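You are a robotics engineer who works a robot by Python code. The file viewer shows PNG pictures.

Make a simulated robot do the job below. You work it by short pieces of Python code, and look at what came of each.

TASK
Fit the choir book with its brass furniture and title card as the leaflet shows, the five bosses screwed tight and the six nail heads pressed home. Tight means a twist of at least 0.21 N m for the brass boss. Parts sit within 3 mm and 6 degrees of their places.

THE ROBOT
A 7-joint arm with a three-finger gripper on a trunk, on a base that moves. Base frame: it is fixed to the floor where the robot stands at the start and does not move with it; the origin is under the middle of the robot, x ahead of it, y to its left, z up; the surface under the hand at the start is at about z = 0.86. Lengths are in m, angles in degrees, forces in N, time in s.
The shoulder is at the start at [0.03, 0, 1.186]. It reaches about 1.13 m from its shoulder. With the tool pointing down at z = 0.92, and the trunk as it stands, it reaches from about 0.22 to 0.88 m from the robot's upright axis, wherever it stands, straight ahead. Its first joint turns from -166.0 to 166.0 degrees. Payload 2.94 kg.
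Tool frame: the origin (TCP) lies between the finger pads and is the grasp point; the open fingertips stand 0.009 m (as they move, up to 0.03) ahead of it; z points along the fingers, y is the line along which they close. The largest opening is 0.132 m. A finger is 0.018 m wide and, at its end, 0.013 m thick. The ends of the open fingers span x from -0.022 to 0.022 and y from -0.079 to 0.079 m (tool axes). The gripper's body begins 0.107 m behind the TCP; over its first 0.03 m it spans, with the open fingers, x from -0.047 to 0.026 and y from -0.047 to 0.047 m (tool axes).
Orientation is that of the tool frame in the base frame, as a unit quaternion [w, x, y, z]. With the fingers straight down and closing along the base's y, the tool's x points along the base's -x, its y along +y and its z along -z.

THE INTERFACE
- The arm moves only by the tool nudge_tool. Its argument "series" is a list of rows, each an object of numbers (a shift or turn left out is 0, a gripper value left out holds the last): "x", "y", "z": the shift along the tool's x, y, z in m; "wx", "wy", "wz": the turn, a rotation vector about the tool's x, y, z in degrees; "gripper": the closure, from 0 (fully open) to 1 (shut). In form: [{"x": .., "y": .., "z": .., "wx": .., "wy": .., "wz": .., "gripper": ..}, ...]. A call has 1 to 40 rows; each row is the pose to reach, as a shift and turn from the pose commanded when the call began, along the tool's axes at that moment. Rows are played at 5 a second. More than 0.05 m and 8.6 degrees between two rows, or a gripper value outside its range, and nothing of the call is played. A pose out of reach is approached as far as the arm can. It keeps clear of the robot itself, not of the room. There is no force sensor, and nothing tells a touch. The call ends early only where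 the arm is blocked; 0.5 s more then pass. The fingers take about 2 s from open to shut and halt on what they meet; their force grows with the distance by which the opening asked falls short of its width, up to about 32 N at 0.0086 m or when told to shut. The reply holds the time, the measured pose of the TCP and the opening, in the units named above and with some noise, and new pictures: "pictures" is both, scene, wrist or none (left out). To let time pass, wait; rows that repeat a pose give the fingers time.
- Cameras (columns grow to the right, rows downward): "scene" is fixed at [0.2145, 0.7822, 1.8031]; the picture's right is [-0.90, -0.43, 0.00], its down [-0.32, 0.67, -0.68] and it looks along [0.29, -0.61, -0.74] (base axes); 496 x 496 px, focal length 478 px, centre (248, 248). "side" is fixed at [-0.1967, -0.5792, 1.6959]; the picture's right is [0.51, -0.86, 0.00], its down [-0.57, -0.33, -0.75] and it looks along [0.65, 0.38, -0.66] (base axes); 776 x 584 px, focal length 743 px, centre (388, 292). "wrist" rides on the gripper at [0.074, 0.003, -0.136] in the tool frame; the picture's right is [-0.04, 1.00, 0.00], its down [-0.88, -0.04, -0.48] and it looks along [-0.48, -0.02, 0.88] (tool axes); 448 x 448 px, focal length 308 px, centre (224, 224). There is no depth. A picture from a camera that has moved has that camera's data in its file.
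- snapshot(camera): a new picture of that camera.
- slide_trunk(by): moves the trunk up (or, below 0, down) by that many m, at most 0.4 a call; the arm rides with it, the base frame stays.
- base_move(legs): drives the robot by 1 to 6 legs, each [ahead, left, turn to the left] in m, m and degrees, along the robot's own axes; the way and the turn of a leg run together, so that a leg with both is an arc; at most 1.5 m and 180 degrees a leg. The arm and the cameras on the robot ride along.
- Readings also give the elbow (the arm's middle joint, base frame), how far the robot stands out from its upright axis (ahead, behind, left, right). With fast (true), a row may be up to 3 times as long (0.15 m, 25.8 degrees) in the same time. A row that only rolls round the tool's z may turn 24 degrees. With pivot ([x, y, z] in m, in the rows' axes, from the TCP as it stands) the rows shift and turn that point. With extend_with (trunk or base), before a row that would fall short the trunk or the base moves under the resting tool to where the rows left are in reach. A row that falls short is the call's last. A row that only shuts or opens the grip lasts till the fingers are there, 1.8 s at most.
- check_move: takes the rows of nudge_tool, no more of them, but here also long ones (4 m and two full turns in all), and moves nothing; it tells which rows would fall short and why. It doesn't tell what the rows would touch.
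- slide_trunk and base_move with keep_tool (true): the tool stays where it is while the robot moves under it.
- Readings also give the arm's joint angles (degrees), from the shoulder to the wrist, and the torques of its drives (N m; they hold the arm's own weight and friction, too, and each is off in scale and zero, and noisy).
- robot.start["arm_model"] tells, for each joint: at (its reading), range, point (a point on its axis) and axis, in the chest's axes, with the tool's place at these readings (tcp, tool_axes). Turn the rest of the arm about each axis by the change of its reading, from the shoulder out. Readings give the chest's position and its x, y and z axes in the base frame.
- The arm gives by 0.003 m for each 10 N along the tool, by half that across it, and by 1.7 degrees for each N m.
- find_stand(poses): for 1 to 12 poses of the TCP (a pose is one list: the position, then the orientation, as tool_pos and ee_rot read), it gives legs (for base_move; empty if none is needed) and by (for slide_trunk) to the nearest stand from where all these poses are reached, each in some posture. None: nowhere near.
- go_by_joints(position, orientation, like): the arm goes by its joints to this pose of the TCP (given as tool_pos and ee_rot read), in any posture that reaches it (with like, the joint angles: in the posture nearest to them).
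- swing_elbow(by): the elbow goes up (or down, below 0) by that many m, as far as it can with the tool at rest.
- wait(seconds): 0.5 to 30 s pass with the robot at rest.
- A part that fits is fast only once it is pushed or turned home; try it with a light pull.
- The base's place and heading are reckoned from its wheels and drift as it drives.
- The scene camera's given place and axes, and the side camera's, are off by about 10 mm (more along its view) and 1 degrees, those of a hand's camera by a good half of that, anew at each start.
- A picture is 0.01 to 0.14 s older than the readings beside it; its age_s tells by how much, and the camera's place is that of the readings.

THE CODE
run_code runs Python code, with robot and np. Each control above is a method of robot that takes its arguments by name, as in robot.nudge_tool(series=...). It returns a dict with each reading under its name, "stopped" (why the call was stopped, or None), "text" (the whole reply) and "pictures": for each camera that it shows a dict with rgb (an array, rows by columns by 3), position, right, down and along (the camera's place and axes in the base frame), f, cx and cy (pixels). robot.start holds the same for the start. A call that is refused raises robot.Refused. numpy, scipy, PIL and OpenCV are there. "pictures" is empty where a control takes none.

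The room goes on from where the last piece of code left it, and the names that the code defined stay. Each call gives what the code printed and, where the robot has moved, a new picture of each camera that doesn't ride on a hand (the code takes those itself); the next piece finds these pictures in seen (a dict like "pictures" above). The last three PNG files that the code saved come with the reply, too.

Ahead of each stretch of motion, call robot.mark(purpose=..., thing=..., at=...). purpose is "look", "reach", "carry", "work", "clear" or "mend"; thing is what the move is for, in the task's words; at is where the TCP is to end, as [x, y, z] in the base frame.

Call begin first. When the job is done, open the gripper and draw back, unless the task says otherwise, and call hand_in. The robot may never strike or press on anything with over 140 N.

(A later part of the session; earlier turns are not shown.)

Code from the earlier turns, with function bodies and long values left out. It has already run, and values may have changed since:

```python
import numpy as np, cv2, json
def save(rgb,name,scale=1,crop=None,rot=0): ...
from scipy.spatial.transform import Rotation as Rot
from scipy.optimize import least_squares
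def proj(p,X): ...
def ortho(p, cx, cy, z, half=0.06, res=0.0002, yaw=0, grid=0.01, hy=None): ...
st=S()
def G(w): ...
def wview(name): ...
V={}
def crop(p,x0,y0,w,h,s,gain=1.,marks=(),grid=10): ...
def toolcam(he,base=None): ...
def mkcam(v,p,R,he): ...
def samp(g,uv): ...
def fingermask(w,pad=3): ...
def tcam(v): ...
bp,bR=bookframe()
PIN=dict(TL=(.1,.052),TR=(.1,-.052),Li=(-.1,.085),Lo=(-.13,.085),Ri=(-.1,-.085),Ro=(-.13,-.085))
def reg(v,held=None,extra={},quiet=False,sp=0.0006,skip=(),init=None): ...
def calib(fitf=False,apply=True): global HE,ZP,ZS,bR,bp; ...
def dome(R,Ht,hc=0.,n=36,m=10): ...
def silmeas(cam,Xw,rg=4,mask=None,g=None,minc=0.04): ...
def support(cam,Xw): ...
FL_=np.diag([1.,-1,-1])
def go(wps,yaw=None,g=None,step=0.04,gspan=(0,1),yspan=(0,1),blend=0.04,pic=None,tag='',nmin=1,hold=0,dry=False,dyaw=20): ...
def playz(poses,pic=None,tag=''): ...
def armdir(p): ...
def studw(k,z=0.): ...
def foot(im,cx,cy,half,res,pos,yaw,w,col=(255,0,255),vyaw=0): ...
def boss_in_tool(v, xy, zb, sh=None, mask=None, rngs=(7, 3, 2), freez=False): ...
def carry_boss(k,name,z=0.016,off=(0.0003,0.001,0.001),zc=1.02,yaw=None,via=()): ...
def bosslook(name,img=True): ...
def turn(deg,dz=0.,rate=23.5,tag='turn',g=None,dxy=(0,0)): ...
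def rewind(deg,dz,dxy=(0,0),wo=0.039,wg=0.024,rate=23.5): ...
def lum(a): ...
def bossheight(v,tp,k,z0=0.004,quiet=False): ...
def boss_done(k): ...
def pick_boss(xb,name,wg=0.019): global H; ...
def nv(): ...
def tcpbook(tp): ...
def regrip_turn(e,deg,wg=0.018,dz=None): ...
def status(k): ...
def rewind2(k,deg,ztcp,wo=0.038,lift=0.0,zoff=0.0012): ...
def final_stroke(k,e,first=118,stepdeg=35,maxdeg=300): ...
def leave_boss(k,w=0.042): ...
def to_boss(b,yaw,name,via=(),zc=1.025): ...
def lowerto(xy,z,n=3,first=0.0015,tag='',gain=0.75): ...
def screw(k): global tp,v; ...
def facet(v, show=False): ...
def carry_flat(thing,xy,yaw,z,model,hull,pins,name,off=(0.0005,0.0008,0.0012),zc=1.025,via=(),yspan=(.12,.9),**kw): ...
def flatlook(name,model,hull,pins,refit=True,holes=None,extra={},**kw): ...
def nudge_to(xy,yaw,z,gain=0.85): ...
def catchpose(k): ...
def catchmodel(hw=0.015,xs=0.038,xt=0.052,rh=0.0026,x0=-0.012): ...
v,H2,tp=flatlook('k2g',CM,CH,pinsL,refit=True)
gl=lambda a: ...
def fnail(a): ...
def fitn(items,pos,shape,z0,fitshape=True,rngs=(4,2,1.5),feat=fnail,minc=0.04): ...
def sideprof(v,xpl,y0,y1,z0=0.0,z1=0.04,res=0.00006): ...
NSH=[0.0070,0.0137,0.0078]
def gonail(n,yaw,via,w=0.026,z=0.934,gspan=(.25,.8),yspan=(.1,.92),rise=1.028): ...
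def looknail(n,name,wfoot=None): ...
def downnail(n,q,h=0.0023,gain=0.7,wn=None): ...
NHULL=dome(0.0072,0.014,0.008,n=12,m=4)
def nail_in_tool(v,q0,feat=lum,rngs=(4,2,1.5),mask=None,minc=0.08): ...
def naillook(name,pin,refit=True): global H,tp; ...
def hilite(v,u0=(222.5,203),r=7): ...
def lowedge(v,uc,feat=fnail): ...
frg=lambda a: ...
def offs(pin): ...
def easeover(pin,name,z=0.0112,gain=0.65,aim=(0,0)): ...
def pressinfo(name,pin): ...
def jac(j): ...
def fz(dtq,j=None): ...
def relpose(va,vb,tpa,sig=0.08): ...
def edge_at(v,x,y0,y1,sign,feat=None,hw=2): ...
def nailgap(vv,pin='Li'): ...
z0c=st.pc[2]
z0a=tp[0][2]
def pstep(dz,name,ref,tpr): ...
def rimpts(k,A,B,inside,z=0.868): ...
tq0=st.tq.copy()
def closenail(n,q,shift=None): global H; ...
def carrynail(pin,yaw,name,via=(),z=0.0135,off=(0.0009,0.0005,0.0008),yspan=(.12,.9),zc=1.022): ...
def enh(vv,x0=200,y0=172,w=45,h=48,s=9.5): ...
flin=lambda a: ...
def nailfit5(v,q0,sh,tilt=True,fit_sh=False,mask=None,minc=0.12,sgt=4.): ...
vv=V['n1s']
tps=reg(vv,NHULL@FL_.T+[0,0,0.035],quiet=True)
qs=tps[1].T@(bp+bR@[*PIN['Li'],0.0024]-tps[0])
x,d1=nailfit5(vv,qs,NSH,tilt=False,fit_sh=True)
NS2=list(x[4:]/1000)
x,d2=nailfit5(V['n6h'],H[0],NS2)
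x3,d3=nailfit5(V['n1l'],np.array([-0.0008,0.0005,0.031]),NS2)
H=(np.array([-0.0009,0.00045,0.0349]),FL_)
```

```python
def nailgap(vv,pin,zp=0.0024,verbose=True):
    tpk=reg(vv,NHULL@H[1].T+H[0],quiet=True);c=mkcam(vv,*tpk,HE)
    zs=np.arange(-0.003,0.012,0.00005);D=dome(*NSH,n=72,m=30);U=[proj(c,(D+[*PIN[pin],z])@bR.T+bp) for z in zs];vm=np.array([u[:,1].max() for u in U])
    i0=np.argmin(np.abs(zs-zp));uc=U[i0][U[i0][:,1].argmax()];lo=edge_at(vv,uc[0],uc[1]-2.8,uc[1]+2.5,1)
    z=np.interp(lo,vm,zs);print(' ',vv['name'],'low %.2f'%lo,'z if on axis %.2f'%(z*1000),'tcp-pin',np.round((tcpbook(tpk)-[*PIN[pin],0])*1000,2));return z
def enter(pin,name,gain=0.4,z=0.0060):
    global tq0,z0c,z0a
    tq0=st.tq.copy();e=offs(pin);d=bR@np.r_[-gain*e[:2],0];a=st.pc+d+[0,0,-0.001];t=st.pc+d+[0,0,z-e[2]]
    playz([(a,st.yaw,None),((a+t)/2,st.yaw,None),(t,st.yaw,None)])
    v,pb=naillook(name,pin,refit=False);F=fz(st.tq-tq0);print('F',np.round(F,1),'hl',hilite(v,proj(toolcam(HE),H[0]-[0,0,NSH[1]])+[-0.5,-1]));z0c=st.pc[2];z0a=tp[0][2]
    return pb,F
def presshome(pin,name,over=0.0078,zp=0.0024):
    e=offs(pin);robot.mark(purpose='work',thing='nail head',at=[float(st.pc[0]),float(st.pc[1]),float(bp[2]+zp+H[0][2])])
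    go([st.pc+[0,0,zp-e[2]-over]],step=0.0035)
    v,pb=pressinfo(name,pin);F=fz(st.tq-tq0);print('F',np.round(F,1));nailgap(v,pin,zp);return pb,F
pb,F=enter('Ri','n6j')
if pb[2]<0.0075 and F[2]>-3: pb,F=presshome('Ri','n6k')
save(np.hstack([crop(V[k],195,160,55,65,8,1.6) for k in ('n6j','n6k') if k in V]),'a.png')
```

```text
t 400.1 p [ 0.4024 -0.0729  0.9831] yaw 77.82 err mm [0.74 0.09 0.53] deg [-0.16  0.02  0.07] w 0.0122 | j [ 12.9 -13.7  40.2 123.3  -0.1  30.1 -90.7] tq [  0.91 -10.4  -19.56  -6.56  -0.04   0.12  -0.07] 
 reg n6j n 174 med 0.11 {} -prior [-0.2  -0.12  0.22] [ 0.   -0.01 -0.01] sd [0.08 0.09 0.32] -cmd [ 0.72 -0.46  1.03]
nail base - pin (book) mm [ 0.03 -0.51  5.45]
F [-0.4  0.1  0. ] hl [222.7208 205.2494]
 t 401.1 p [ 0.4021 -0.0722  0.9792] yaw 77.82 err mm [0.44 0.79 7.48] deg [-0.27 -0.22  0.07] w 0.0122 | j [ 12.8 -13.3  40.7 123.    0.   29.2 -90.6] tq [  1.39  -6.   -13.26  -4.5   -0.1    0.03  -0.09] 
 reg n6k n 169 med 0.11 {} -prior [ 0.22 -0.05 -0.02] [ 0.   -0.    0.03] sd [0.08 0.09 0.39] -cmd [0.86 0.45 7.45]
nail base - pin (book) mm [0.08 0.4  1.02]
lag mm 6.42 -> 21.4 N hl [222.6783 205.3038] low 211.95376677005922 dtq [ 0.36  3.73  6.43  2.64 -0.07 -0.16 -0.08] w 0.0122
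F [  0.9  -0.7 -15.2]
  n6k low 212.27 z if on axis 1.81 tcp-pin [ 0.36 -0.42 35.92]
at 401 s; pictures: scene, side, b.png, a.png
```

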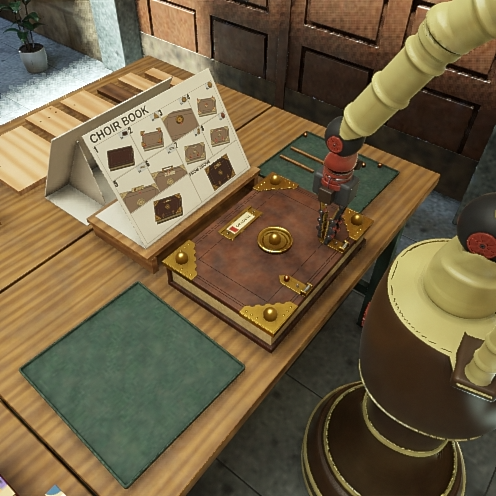

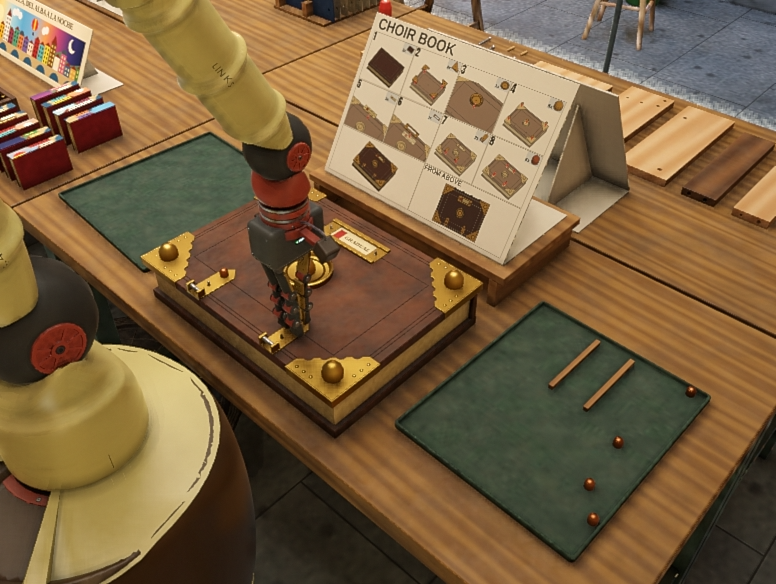

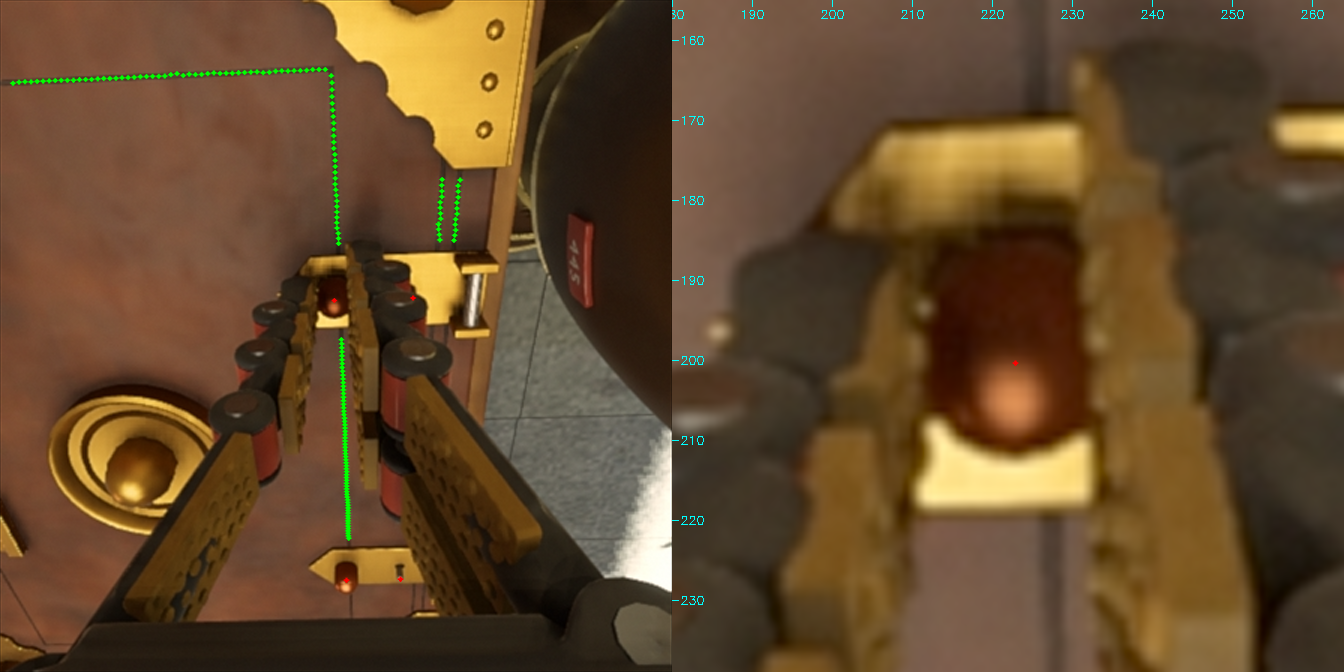

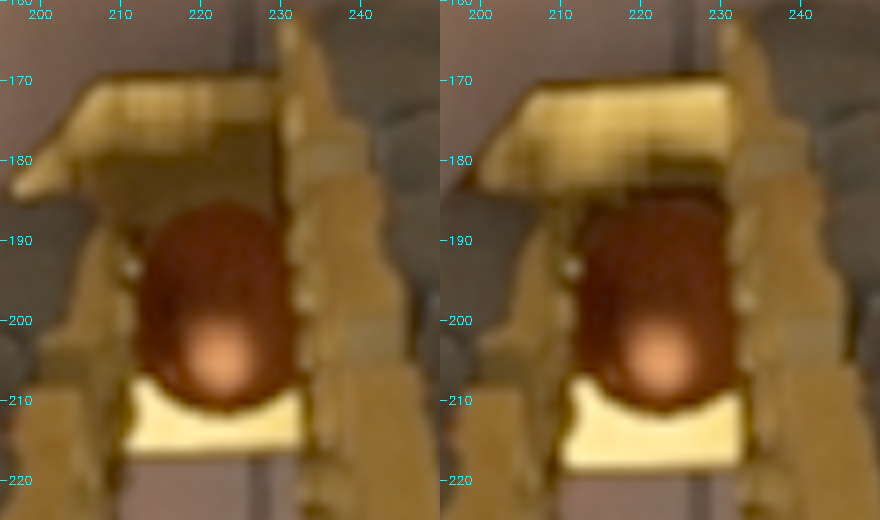

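```python
go([st.pc+[0,0,-0.002]],step=0.0035)
v,pb=pressinfo('n6l','Ri');print('F',np.round(fz(st.tq-tq0),1));nailgap(v,'Ri')
def lightpull(pin,name,zp=0.0024,deficit=0.0010):
    lag=(tp[0][2]-z0a)-(st.pc[2]-z0c);w=st.w;a=st.pc+[0,0,lag-0.0012]
    robot.mark(purpose='work',thing='nail head',at=[float(a[0]),float(a[1]),float(a[2]+0.008)])
    playz([(a,st.yaw,None),(a,st.yaw,G(w-deficit))],tag='slack');print('F',np.round(fz(st.tq-tq0),1));v=wview(name+'0');nailgap(v,pin,zp)
    go([st.pc+[0,0,0.008]],step=0.003,tag='pull');v=wview(name);z=nailgap(v,pin,zp)
    save(np.hstack([crop(V[k],195,160,55,65,8,1.6) for k in (name+'0',name)]),'a.png');return z
z=lightpull('Ri','n6m')
```

```text
t 401.5 p [ 0.4021 -0.0721  0.9792] yaw 77.82 err mm [0.44 0.89 9.48] deg [-0.27 -0.22  0.07] w 0.0122 | j [ 12.6 -13.2  40.7 123.   -0.2  29.2 -90.2] tq [  0.63  -4.51 -10.73  -3.88   0.13  -0.35  -0.05] 
 reg n6l n 170 med 0.11 {} -prior [ 0.24 -0.09 -0.02] [-0.   -0.    0.01] sd [0.08 0.09 0.41] -cmd [0.87 0.47 9.46]
nail base - pin (book) mm [0.09 0.4  1.03]
lag mm 8.43 -> 28.1 N hl [222.6672 205.3451] low 212.04509284850823 dtq [-0.4   5.22  8.96  3.26  0.16 -0.54 -0.04] w 0.0122
F [  2.6   0.5 -22.3]
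  n6l low 212.35 z if on axis 1.93 tcp-pin [ 0.36 -0.4  35.93]
slack t 402.4 p [ 0.4015 -0.0726  0.9778] yaw 77.82 err mm [-0.16  0.39  0.85] deg [-0.25 -0.05  0.07] w 0.0252 | j [ 12.7 -13.4  40.8 123.3  -0.3  29.1 -90.3] tq [  0.12  -9.81 -19.9   -6.89  -0.04   0.2   -0.04] 
F [-0.2  0.2  0.4]
  n6m0 low 214.09 z if on axis 2.05 tcp-pin [-0.37 -0.87 34.8 ]
pull t 403.9 p [ 0.4008 -0.0722  0.9865] yaw 77.82 err mm [-0.86  0.79  1.55] deg [-0.36 -0.29  0.07] w 0.0126 | j [ 12.6 -14.3  39.9 123.7  -0.3  30.3 -90.1] tq [  0.26  -8.97 -18.51  -6.06  -0.05   0.89   0.  ] 
  n6m low 208.64 z if on axis 5.09 tcp-pin [-1.21 -0.3  44.02]
at 404 s; pictures: scene, side, b.png, a.png
```

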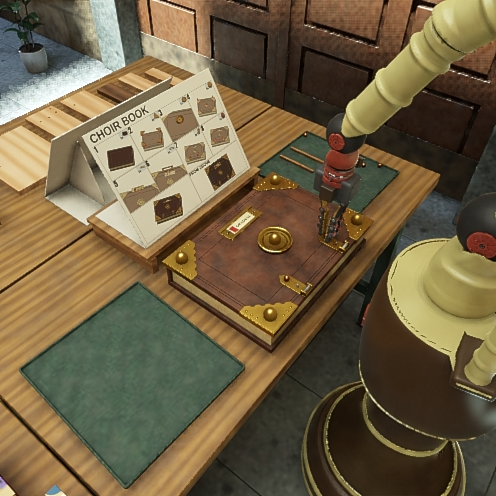

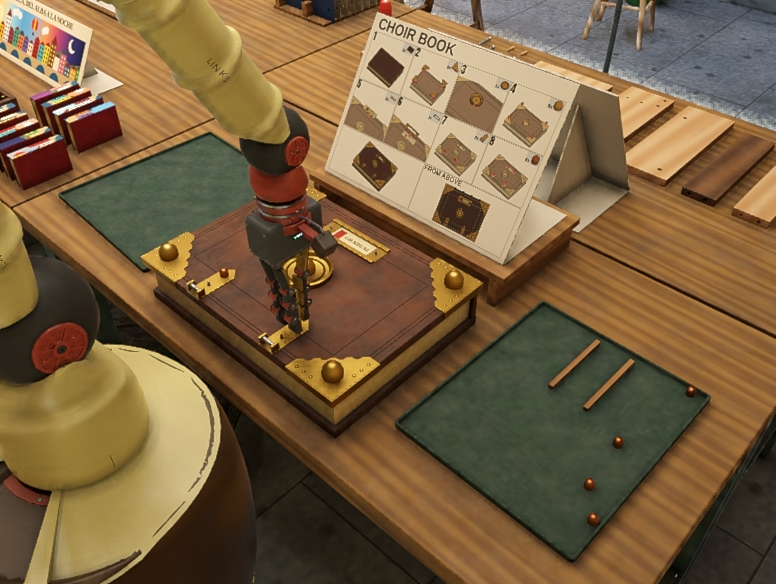

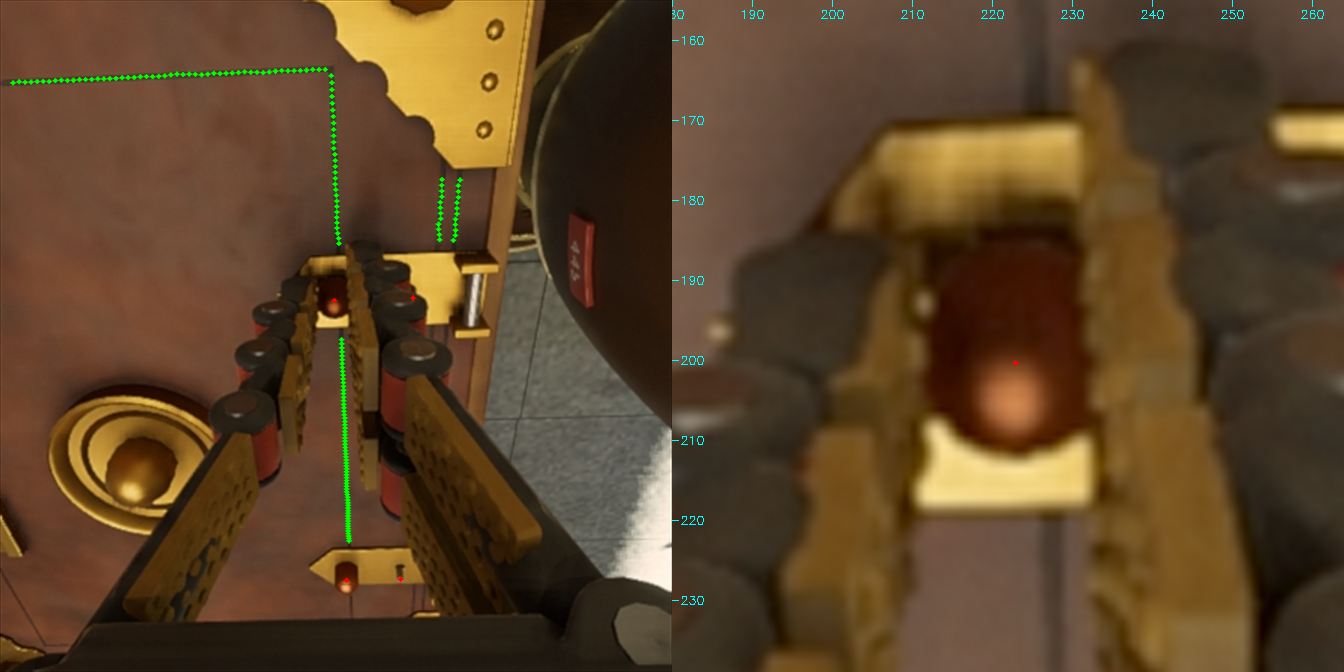

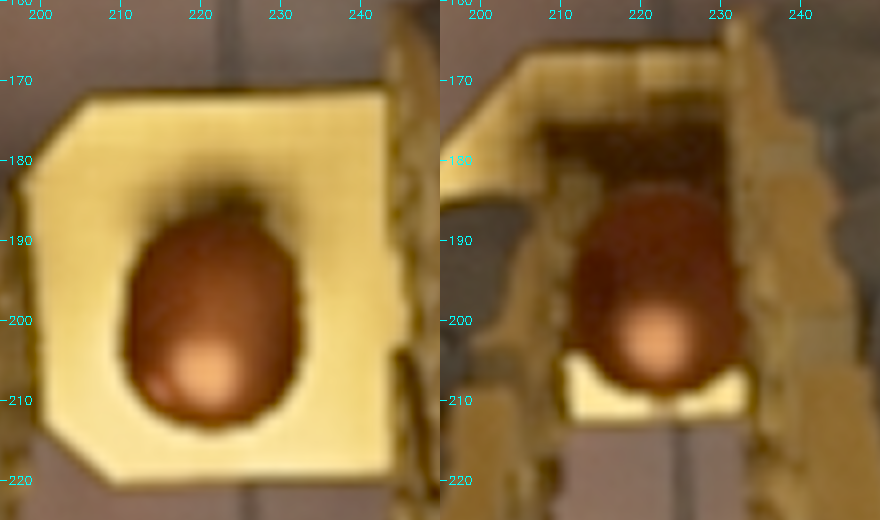

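```python
H=(np.array([-0.0004,0.00045,0.0367]),FL_)
robot.mark(purpose='mend',thing='nail head',at=[float(st.pc[0]),float(st.pc[1]),float(st.pc[2]+0.0045)])
print('F',np.round(fz(st.tq-tq0),1))
go([st.pc+bR@np.array([0.0008,0,0])+[0,0,0.0052]],step=0.003)
v,pb=naillook('n6n','Ri',refit=False);print('F',np.round(fz(st.tq-tq0),1),hilite(V['n6m'],(222.5,203)),hilite(v,(222.5,203)))
x,d2=nailfit5(v,H[0],NS2)
save(np.hstack([crop(V[k],195,160,55,65,8,1.6,d) for k,d in (('n6m',[]),('n6n',[]),('n6n',d2))]),'a.png')
```

```text
F [-1.9  0.5 -0.3]
 t 404.8 p [ 0.401  -0.072   0.9904] yaw 77.82 err mm [-1.44  1.16  0.25] deg [-0.16  0.02  0.07] w 0.0126 | j [ 12.7 -14.4  39.5 123.6  -0.3  31.2 -90.2] tq [  0.22 -10.21 -20.12  -6.89  -0.05   0.22   0.04] 
 reg n6n n 184 med 0.11 {} -prior [ 0.55 -0.95 -0.34] [-0.04  0.02 -0.01] sd [0.09 0.1  0.3 ] -cmd [-0.85  0.28  0.57]
nail base - pin (book) mm [-0.92 -0.66 10.77]
F [-0.4  0.2  1.1] [222.1036 202.9808] [222.2463 203.0328]
  n6n base xy [1.21 0.84] tilt [-1.8 -2.7] shape [ 6.21 13.7  14.92] n 20 med 0.11
at 405 s; pictures: scene, side, b.png, a.png
```

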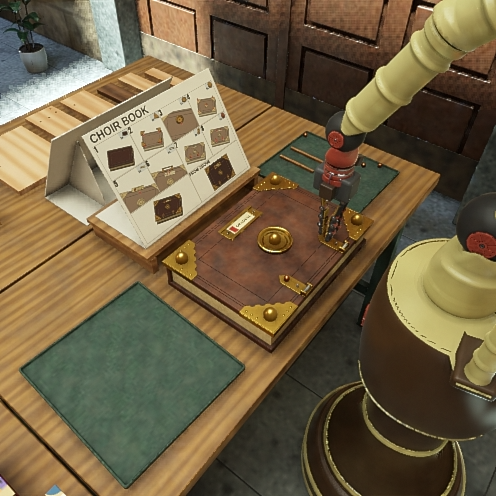

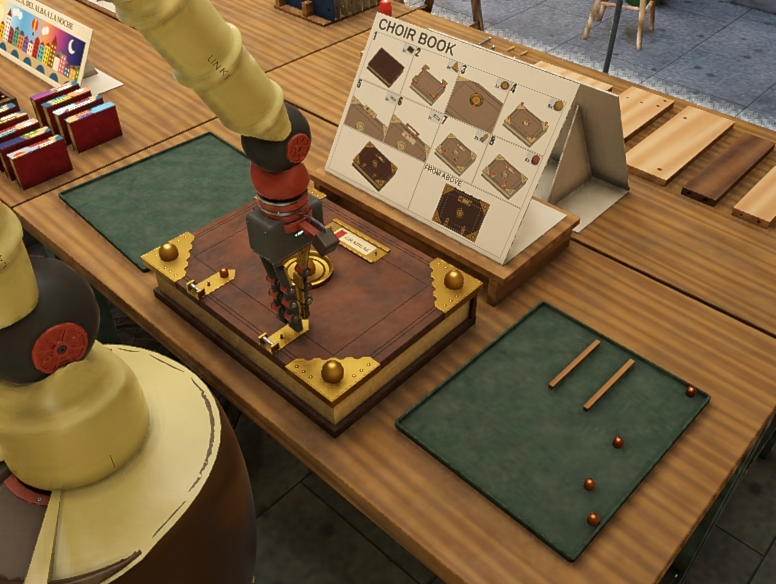

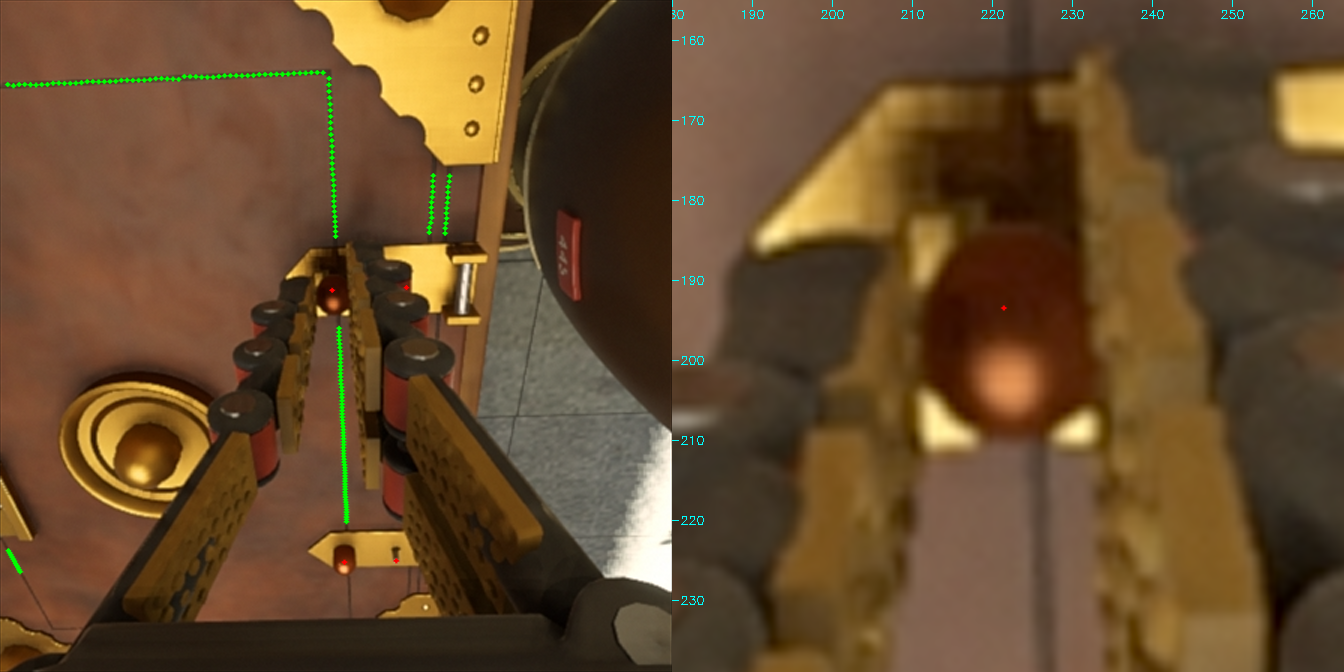

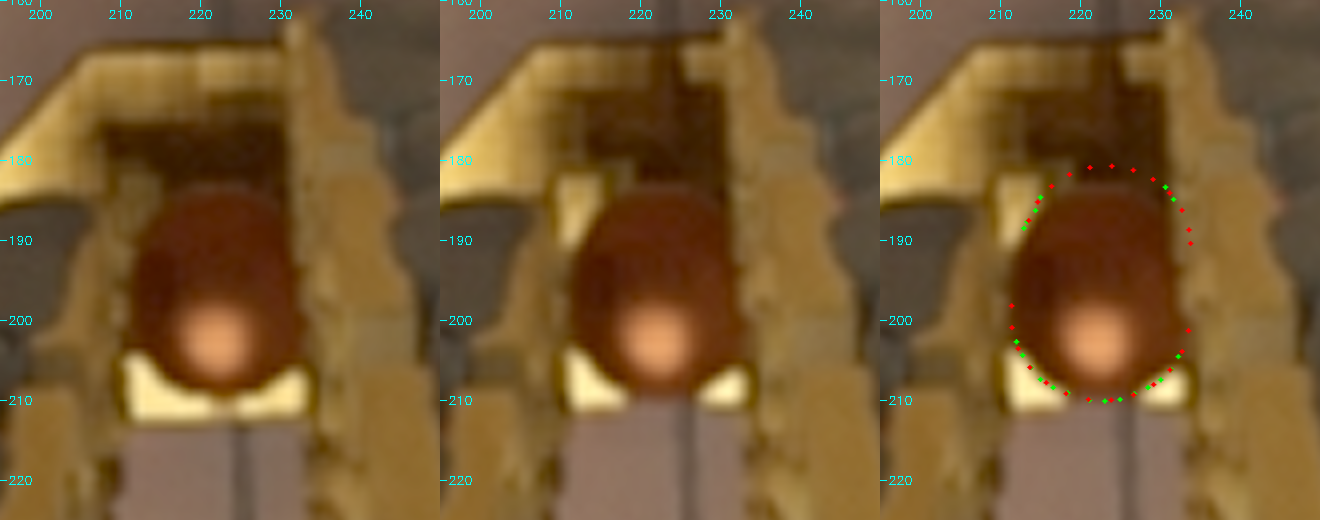

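```python
v,pb=easeover('Ri','n6o',z=0.0135,gain=0.6);print(hilite(v,(222.5,203)))
```

```text
d [0.63 0.27 2.73]
 t 405.3 p [ 0.4017 -0.0718  0.993 ] yaw 77.82 err mm [-1.37  1.09  0.12] deg [-0.16  0.02  0.07] w 0.0126 | j [ 12.5 -14.7  39.2 123.6  -0.3  31.6 -90. ] tq [  1.18  -9.78 -19.78  -6.92   0.02   0.22  -0.11] 
 reg n6o n 188 med 0.11 {} -prior [-0.28 -0.55  0.36] [-0.   -0.01  0.01] sd [0.09 0.11 0.3 ] -cmd [-0.66  0.72  1.03]
nail base - pin (book) mm [-0.21  0.22 13.95]
[222.3534 203.2136]
at 405 s; pictures: scene, side, b.png
```

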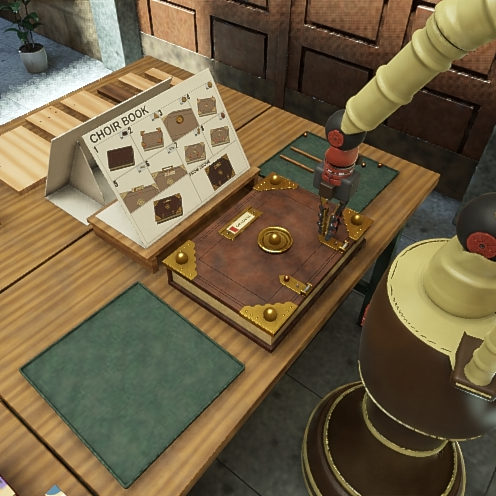

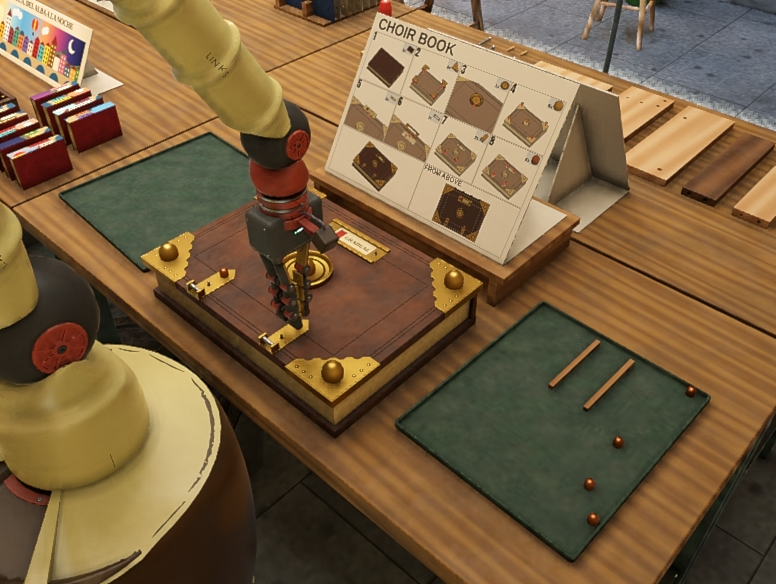

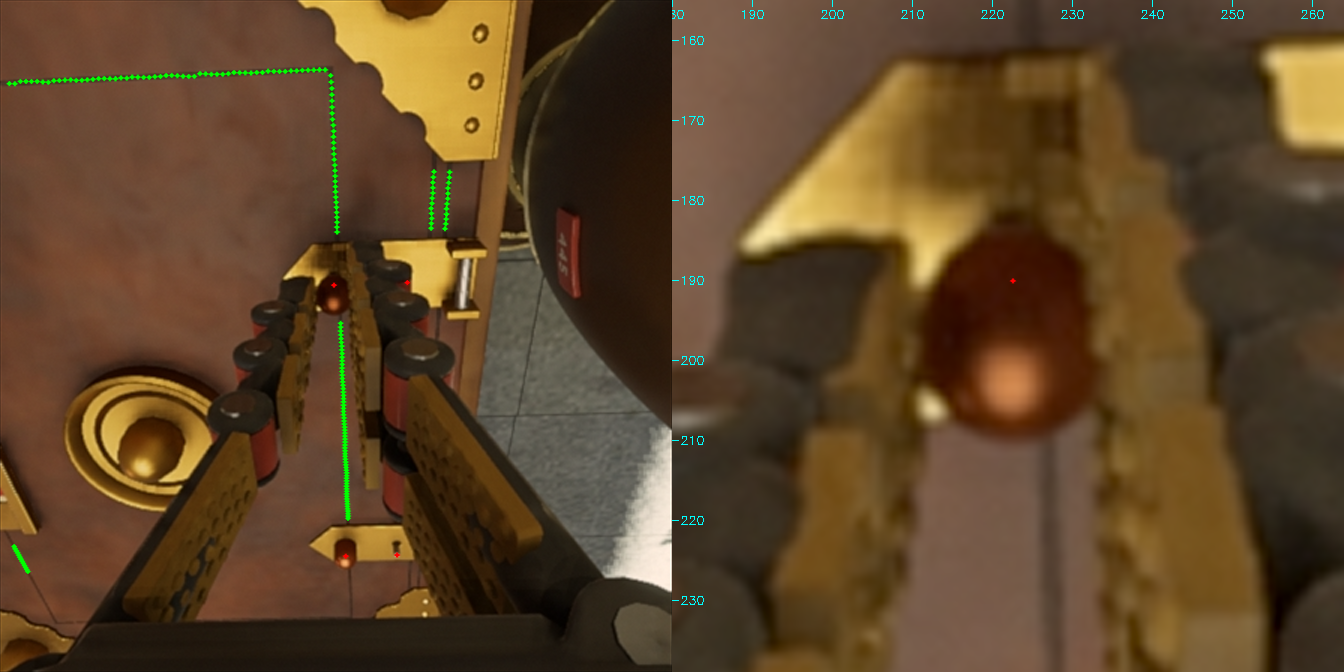

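```python
pb,F=enter('Ri','n6p',gain=0.0,z=0.0055);nailgap(V['n6p'],'Ri')
if pb[2]<0.0075 and F[2]>-3:
    go([st.pc+[0,0,-0.0060]],step=0.003)
    v,pb=pressinfo('n6q','Ri');print('F',np.round(fz(st.tq-tq0),1));nailgap(v,'Ri')
save(np.hstack([crop(V[k],195,160,55,65,8,1.6) for k in ('n6p','n6q') if k in V]),'a.png')
```

```text
t 406.2 p [ 0.4032 -0.0716  0.9861] yaw 77.82 err mm [0.13 1.29 1.68] deg [-0.16  0.02  0.07] w 0.0126 | j [ 12.6 -13.9  39.9 123.3  -0.3  30.4 -90.2] tq [  0.66 -10.47 -19.9   -6.65   0.     0.04   0.  ] 
 reg n6p n 180 med 0.11 {} -prior [-0.35 -0.87 -0.33] [-0.03  0.03 -0.  ] sd [0.08 0.1  0.3 ] -cmd [0.07 0.04 1.78]
nail base - pin (book) mm [ 0.64 -0.34  6.26]
F [ 0.  -0.   0.1] hl [222.247  203.0078]
  n6p low 209.34 z if on axis 4.54 tcp-pin [ 1.01 -0.59 42.96]
 t 407.2 p [ 0.4033 -0.0709  0.9798] yaw 77.82 err mm [0.23 1.99 1.38] deg [-0.16  0.02  0.07] w 0.0126 | j [ 12.6 -13.3  40.4 123.   -0.4  29.7 -90.1] tq [  0.3   -8.96 -18.67  -6.84  -0.05  -0.3    0.01] 
 reg n6q n 171 med 0.11 {} -prior [-0.91 -0.76 -0.13] [-0.01  0.01 -0.03] sd [0.08 0.09 0.39] -cmd [-0.03  0.27  2.73]
nail base - pin (book) mm [ 0.48 -0.13  1.2 ]
lag mm 0.95 -> 3.2 N hl [222.3289 204.4641] low 211.2140961193509 dtq [-0.88  0.82  1.11  0.08 -0.07 -0.52  0.12] w 0.0126
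F [ 1.6 -0.6 -4.5]
  n6q low 211.44 z if on axis 2.72 tcp-pin [ 0.88 -0.39 37.9 ]
at 407 s; pictures: scene, side, b.png, a.png
```

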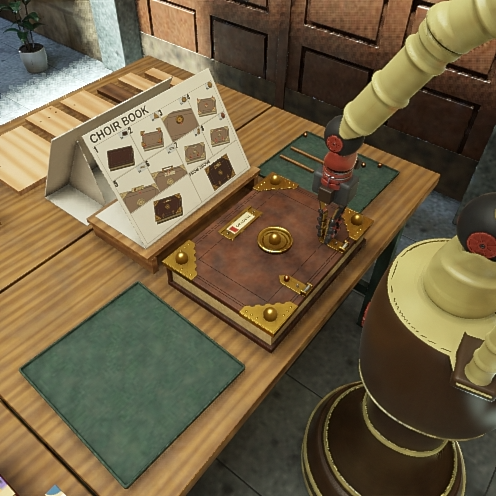

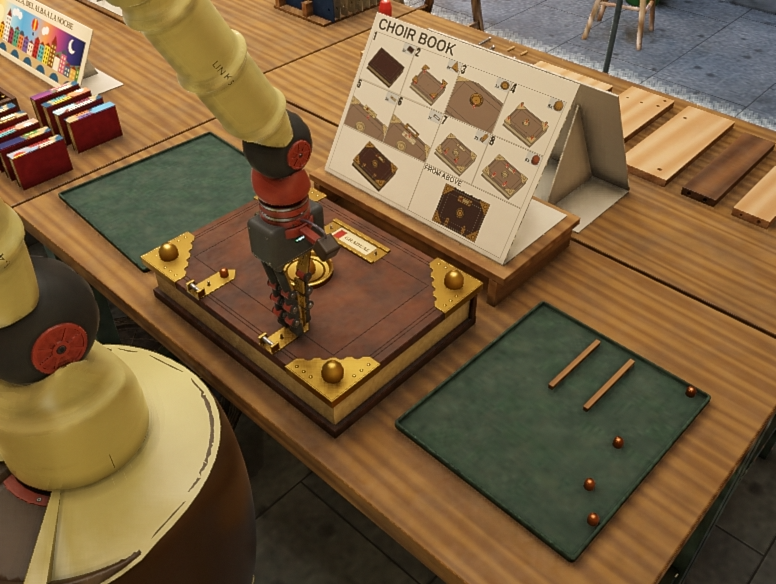

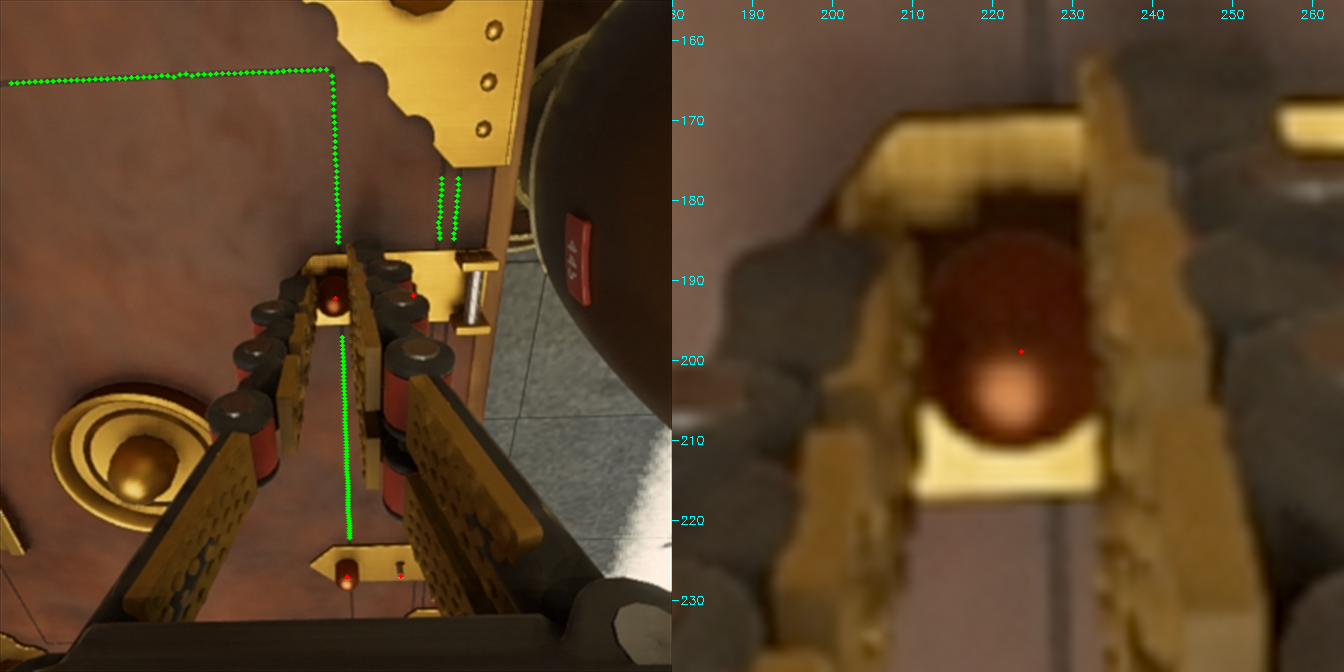

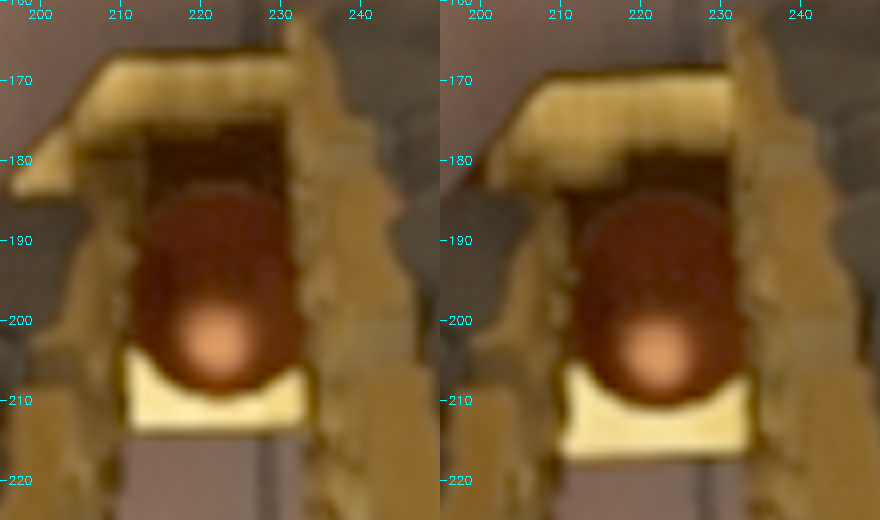

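```python
ims=[]
for k,pin in (('n1n','Li'),('n1s','Li'),('n6m0','Ri')):
    vv=V[k];tpk=reg(vv,NHULL@FL_.T+[0,0,0.035],quiet=True);c=mkcam(vv,*tpk,HE);X=bp+bR@[*PIN[pin],0.0024]
    im=ortho(c,X[0],X[1],X[2],0.02,0.00009,yaw=77.75+180,grid=0.005);ims.append(255*(im/255)**(1/1.5))
    ys=np.arange(-0.016,0.0171,0.001);U=proj(c,X+np.outer(ys,bR[:,1]));a=np.asarray(vv['rgb']).astype(np.float32)
    print(k,np.round(samp(np.ascontiguousarray(a[...,1]),U)).astype(int).tolist())
save(np.hstack(ims),'a.png')
```

```text
n1n [49, 153, 174, 164, 151, 125, 88, 65, 25, 8, 15, 14, 13, 16, 18, 22, 27, 29, 32, 43, 74, 107, 135, 141, 130, 104, 48, 25, 142, 222, 210, 121, 69, 74]
n1s [39, 176, 184, 179, 156, 131, 112, 96, 47, 32, 16, 15, 16, 18, 23, 25, 29, 36, 52, 85, 139, 162, 162, 149, 112, 57, 32, 119, 245, 242, 229, 128, 80, 82]
n6m0 [28, 122, 188, 168, 159, 130, 102, 69, 41, 29, 13, 14, 16, 19, 26, 31, 37, 43, 47, 57, 88, 125, 141, 141, 121, 69, 30, 76, 191, 210, 210, 142, 64, 66]
at 407 s; pictures: a.png
```

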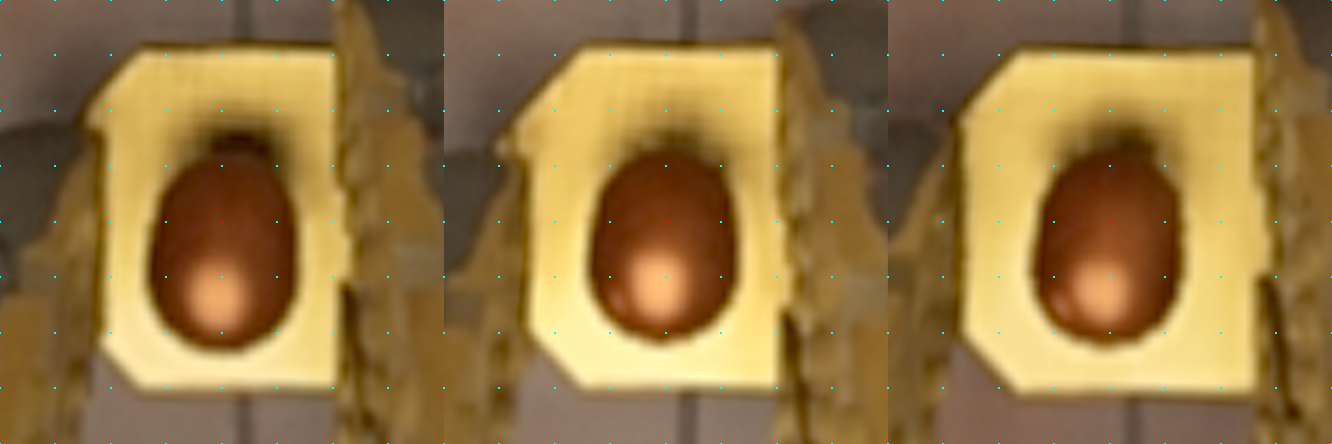

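```python
def tippress(pin,name,zp=0.0024,over=0.0125,wopen=0.020,opened=False):
    global H,tq0,z0c,z0a
    e=tcpbook(tp)-[*PIN[pin],0];lag=max(0,(tp[0][2]-z0a)-(st.pc[2]-z0c));zt=zp+0.0418
    robot.mark(purpose='work',thing='nail head',at=[float(st.pc[0]),float(st.pc[1]),float(bp[2]+zt)])
    a=st.pc+[0,0,lag];d=bR@np.r_[-0.5*e[:2],0];b=a+d+[0,0,zt+0.005-e[2]]
    playz(([] if opened else [(a,st.yaw,G(wopen)),(a,st.yaw,None)])+[((a+b)/2,st.yaw,None),(b,st.yaw,None),(b,st.yaw,1.0)],tag='shut')
    H=(np.array([0,0,0.0418]),FL_);tq0=st.tq.copy()
    v,pb=naillook(name+'0',pin,refit=False);z0c=st.pc[2];z0a=tp[0][2];tp0=tp
    go([st.pc+bR@np.r_[-0.4*offs(pin)[:2],0]+[0,0,zp-pb[2]-over]],step=0.0045,tag='press')
    v=wview(name);tb=relpose(V[name+'0'],v,tp0);print('   tcp-pin',np.round((tcpbook(tb)-[*PIN[pin],0])*1000,2),'F',np.round(fz(st.tq-tq0),1),'w',st.w)
    return tb
tb=tippress('Ri','n6r')
save(np.hstack([crop(V[k],195,160,55,65,8,1.6) for k in ('n6r0','n6r')]),'a.png')
```

```text
shut t 409.9 p [ 0.4042 -0.073   0.9898] yaw 77.82 err mm [ 1.52 -0.39 -0.87] deg [-0.11 -0.23  0.07] w 0.0 | j [ 12.7 -14.4  39.5 123.5   0.   31.  -90.6] tq [  0.96 -10.13 -19.8   -6.82   0.     0.1   -0.05] 
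 reg n6r0 n 123 med 0.11 {} -prior [-0.6   0.41  0.36] [ 0.03 -0.02  0.01] sd [0.12 0.1  0.27] -cmd [0.65 0.2  0.43]
nail base - pin (book) mm [ 1.37 -0.11  6.05]
press t 411.2 p [ 0.4031 -0.071   0.9881] yaw 77.82 err mm [ 0.95  1.45 13.58] deg [-0.14 -0.56  0.07] w 0.0 | j [ 12.8 -13.8  39.9 123.2   0.3  30.2 -90.8] tq [ 1.46 -2.6  -7.06 -3.23 -0.17 -1.9  -0.09] 
 rel n6r0 n6r d book mm [-0.42  0.57 -2.46] deg [ 0.07 -0.01 -0.03] 51707
   tcp-pin [ 0.7   0.4  45.39] F [  7.   -2.7 -35.7] w 0.0
at 411 s; pictures: scene, side, b.png, a.png
```

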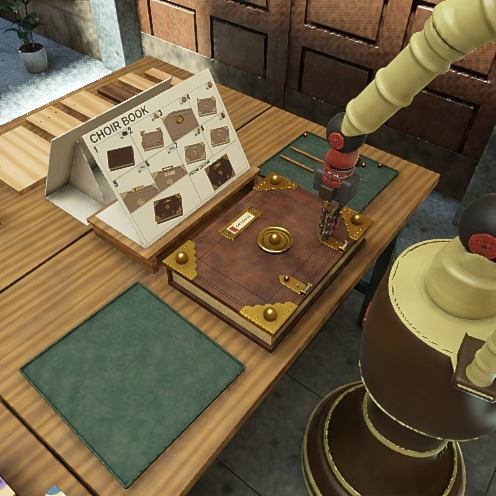

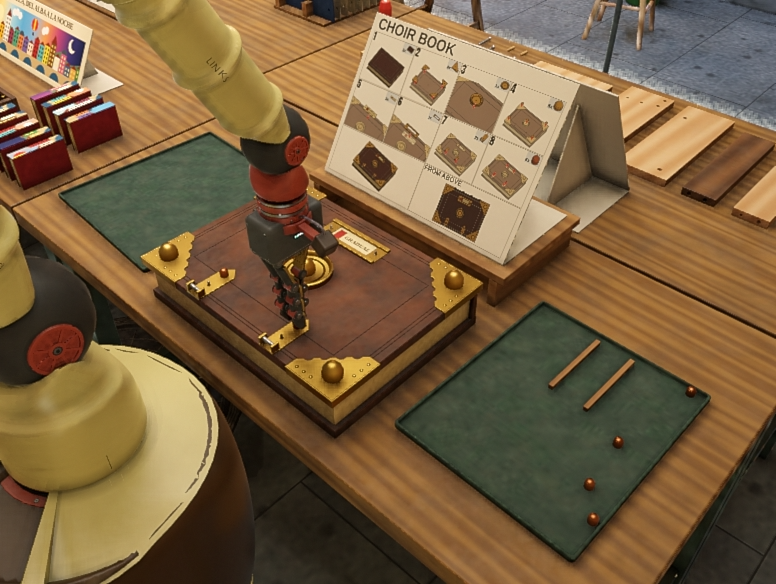

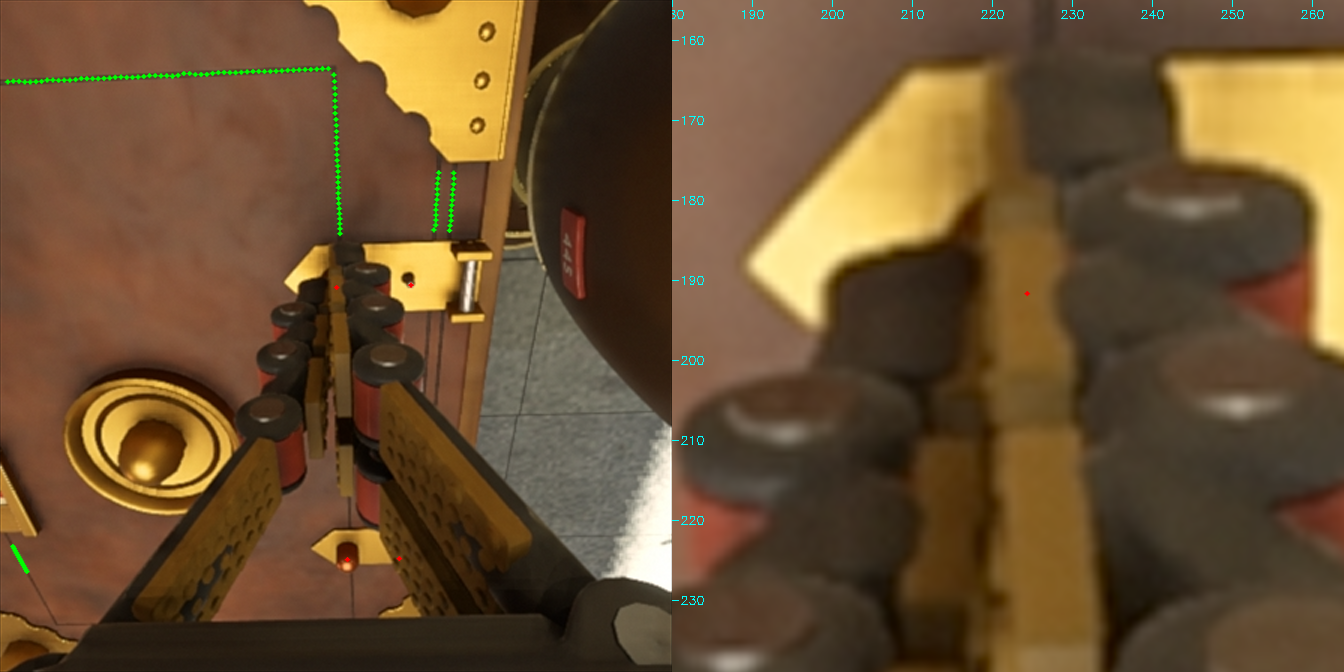

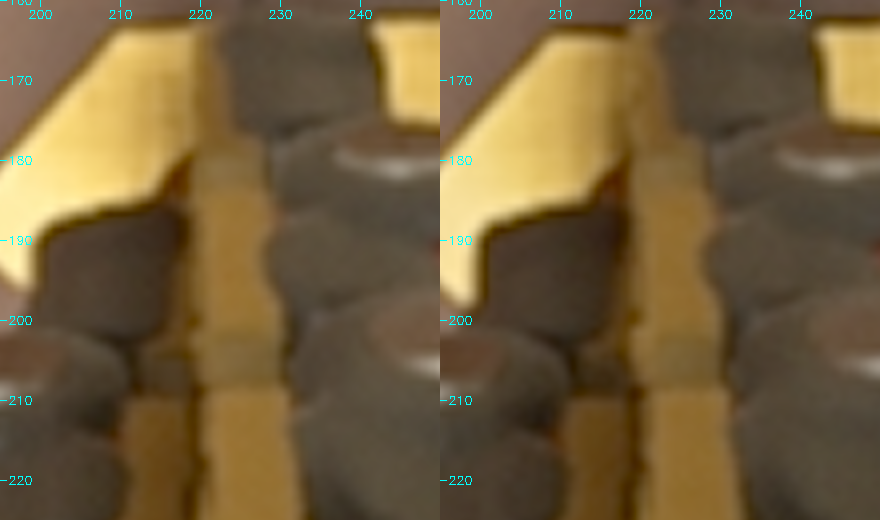

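```python
def around(pin,name,zp=0.0024,wopen=0.021,hz=0.0340,aim=(0.00045,-0.0003)):
    # from the fingertip press: unload, open, sink round the head
    global H
    e=tcpbook(tp)-[*PIN[pin],0];b=st.pc.copy();b[2]=z0c+0.0005
    c_=V[name[:-1]+chr(ord(name[-1])-1)+'0']['pc']+bR@np.r_[0.7*(np.array(aim)-e[:2]),0];c_[2]=z0c+(zp+hz-e[2]);b[:2]=c_[:2]
    playz([((st.pc+b)/2,st.yaw,None),(b,st.yaw,None),(b,st.yaw,G(wopen)),((b+c_)/2,st.yaw,None),(c_,st.yaw,None)],tag='around')
    H=(np.array([-0.0003,0.00045,hz]),FL_)
    v,pb=naillook(name,pin,refit=False);return nailgap(v,pin,zp)
z=around('Ri','n6s')
save(np.hstack([crop(V[k],195,160,55,65,8,1.6) for k in ('n6m0','n6s','n1s')]),'a.png')
```

```text
around t 413.3 p [ 0.4013 -0.0715  0.9801] yaw 77.82 err mm [-0.9   1.14  0.88] deg [0.   0.   0.07] w 0.0211 | j [ 12.8 -13.4  40.4 123.2   0.2  29.6 -90.8] tq [  1.42 -10.43 -19.96  -6.6    0.01   0.06  -0.05] 
 reg n6s n 169 med 0.10 {} -prior [ 0.92 -0.46 -0.04] [-0.01 -0.02 -0.05] sd [0.08 0.09 0.38] -cmd [0.03 0.05 0.81]
nail base - pin (book) mm [-0.34 -0.2   2.78]
  n6s low 212.58 z if on axis 3.01 tcp-pin [ 0.09 -0.52 36.78]
at 413 s; pictures: scene, side, b.png, a.png
```

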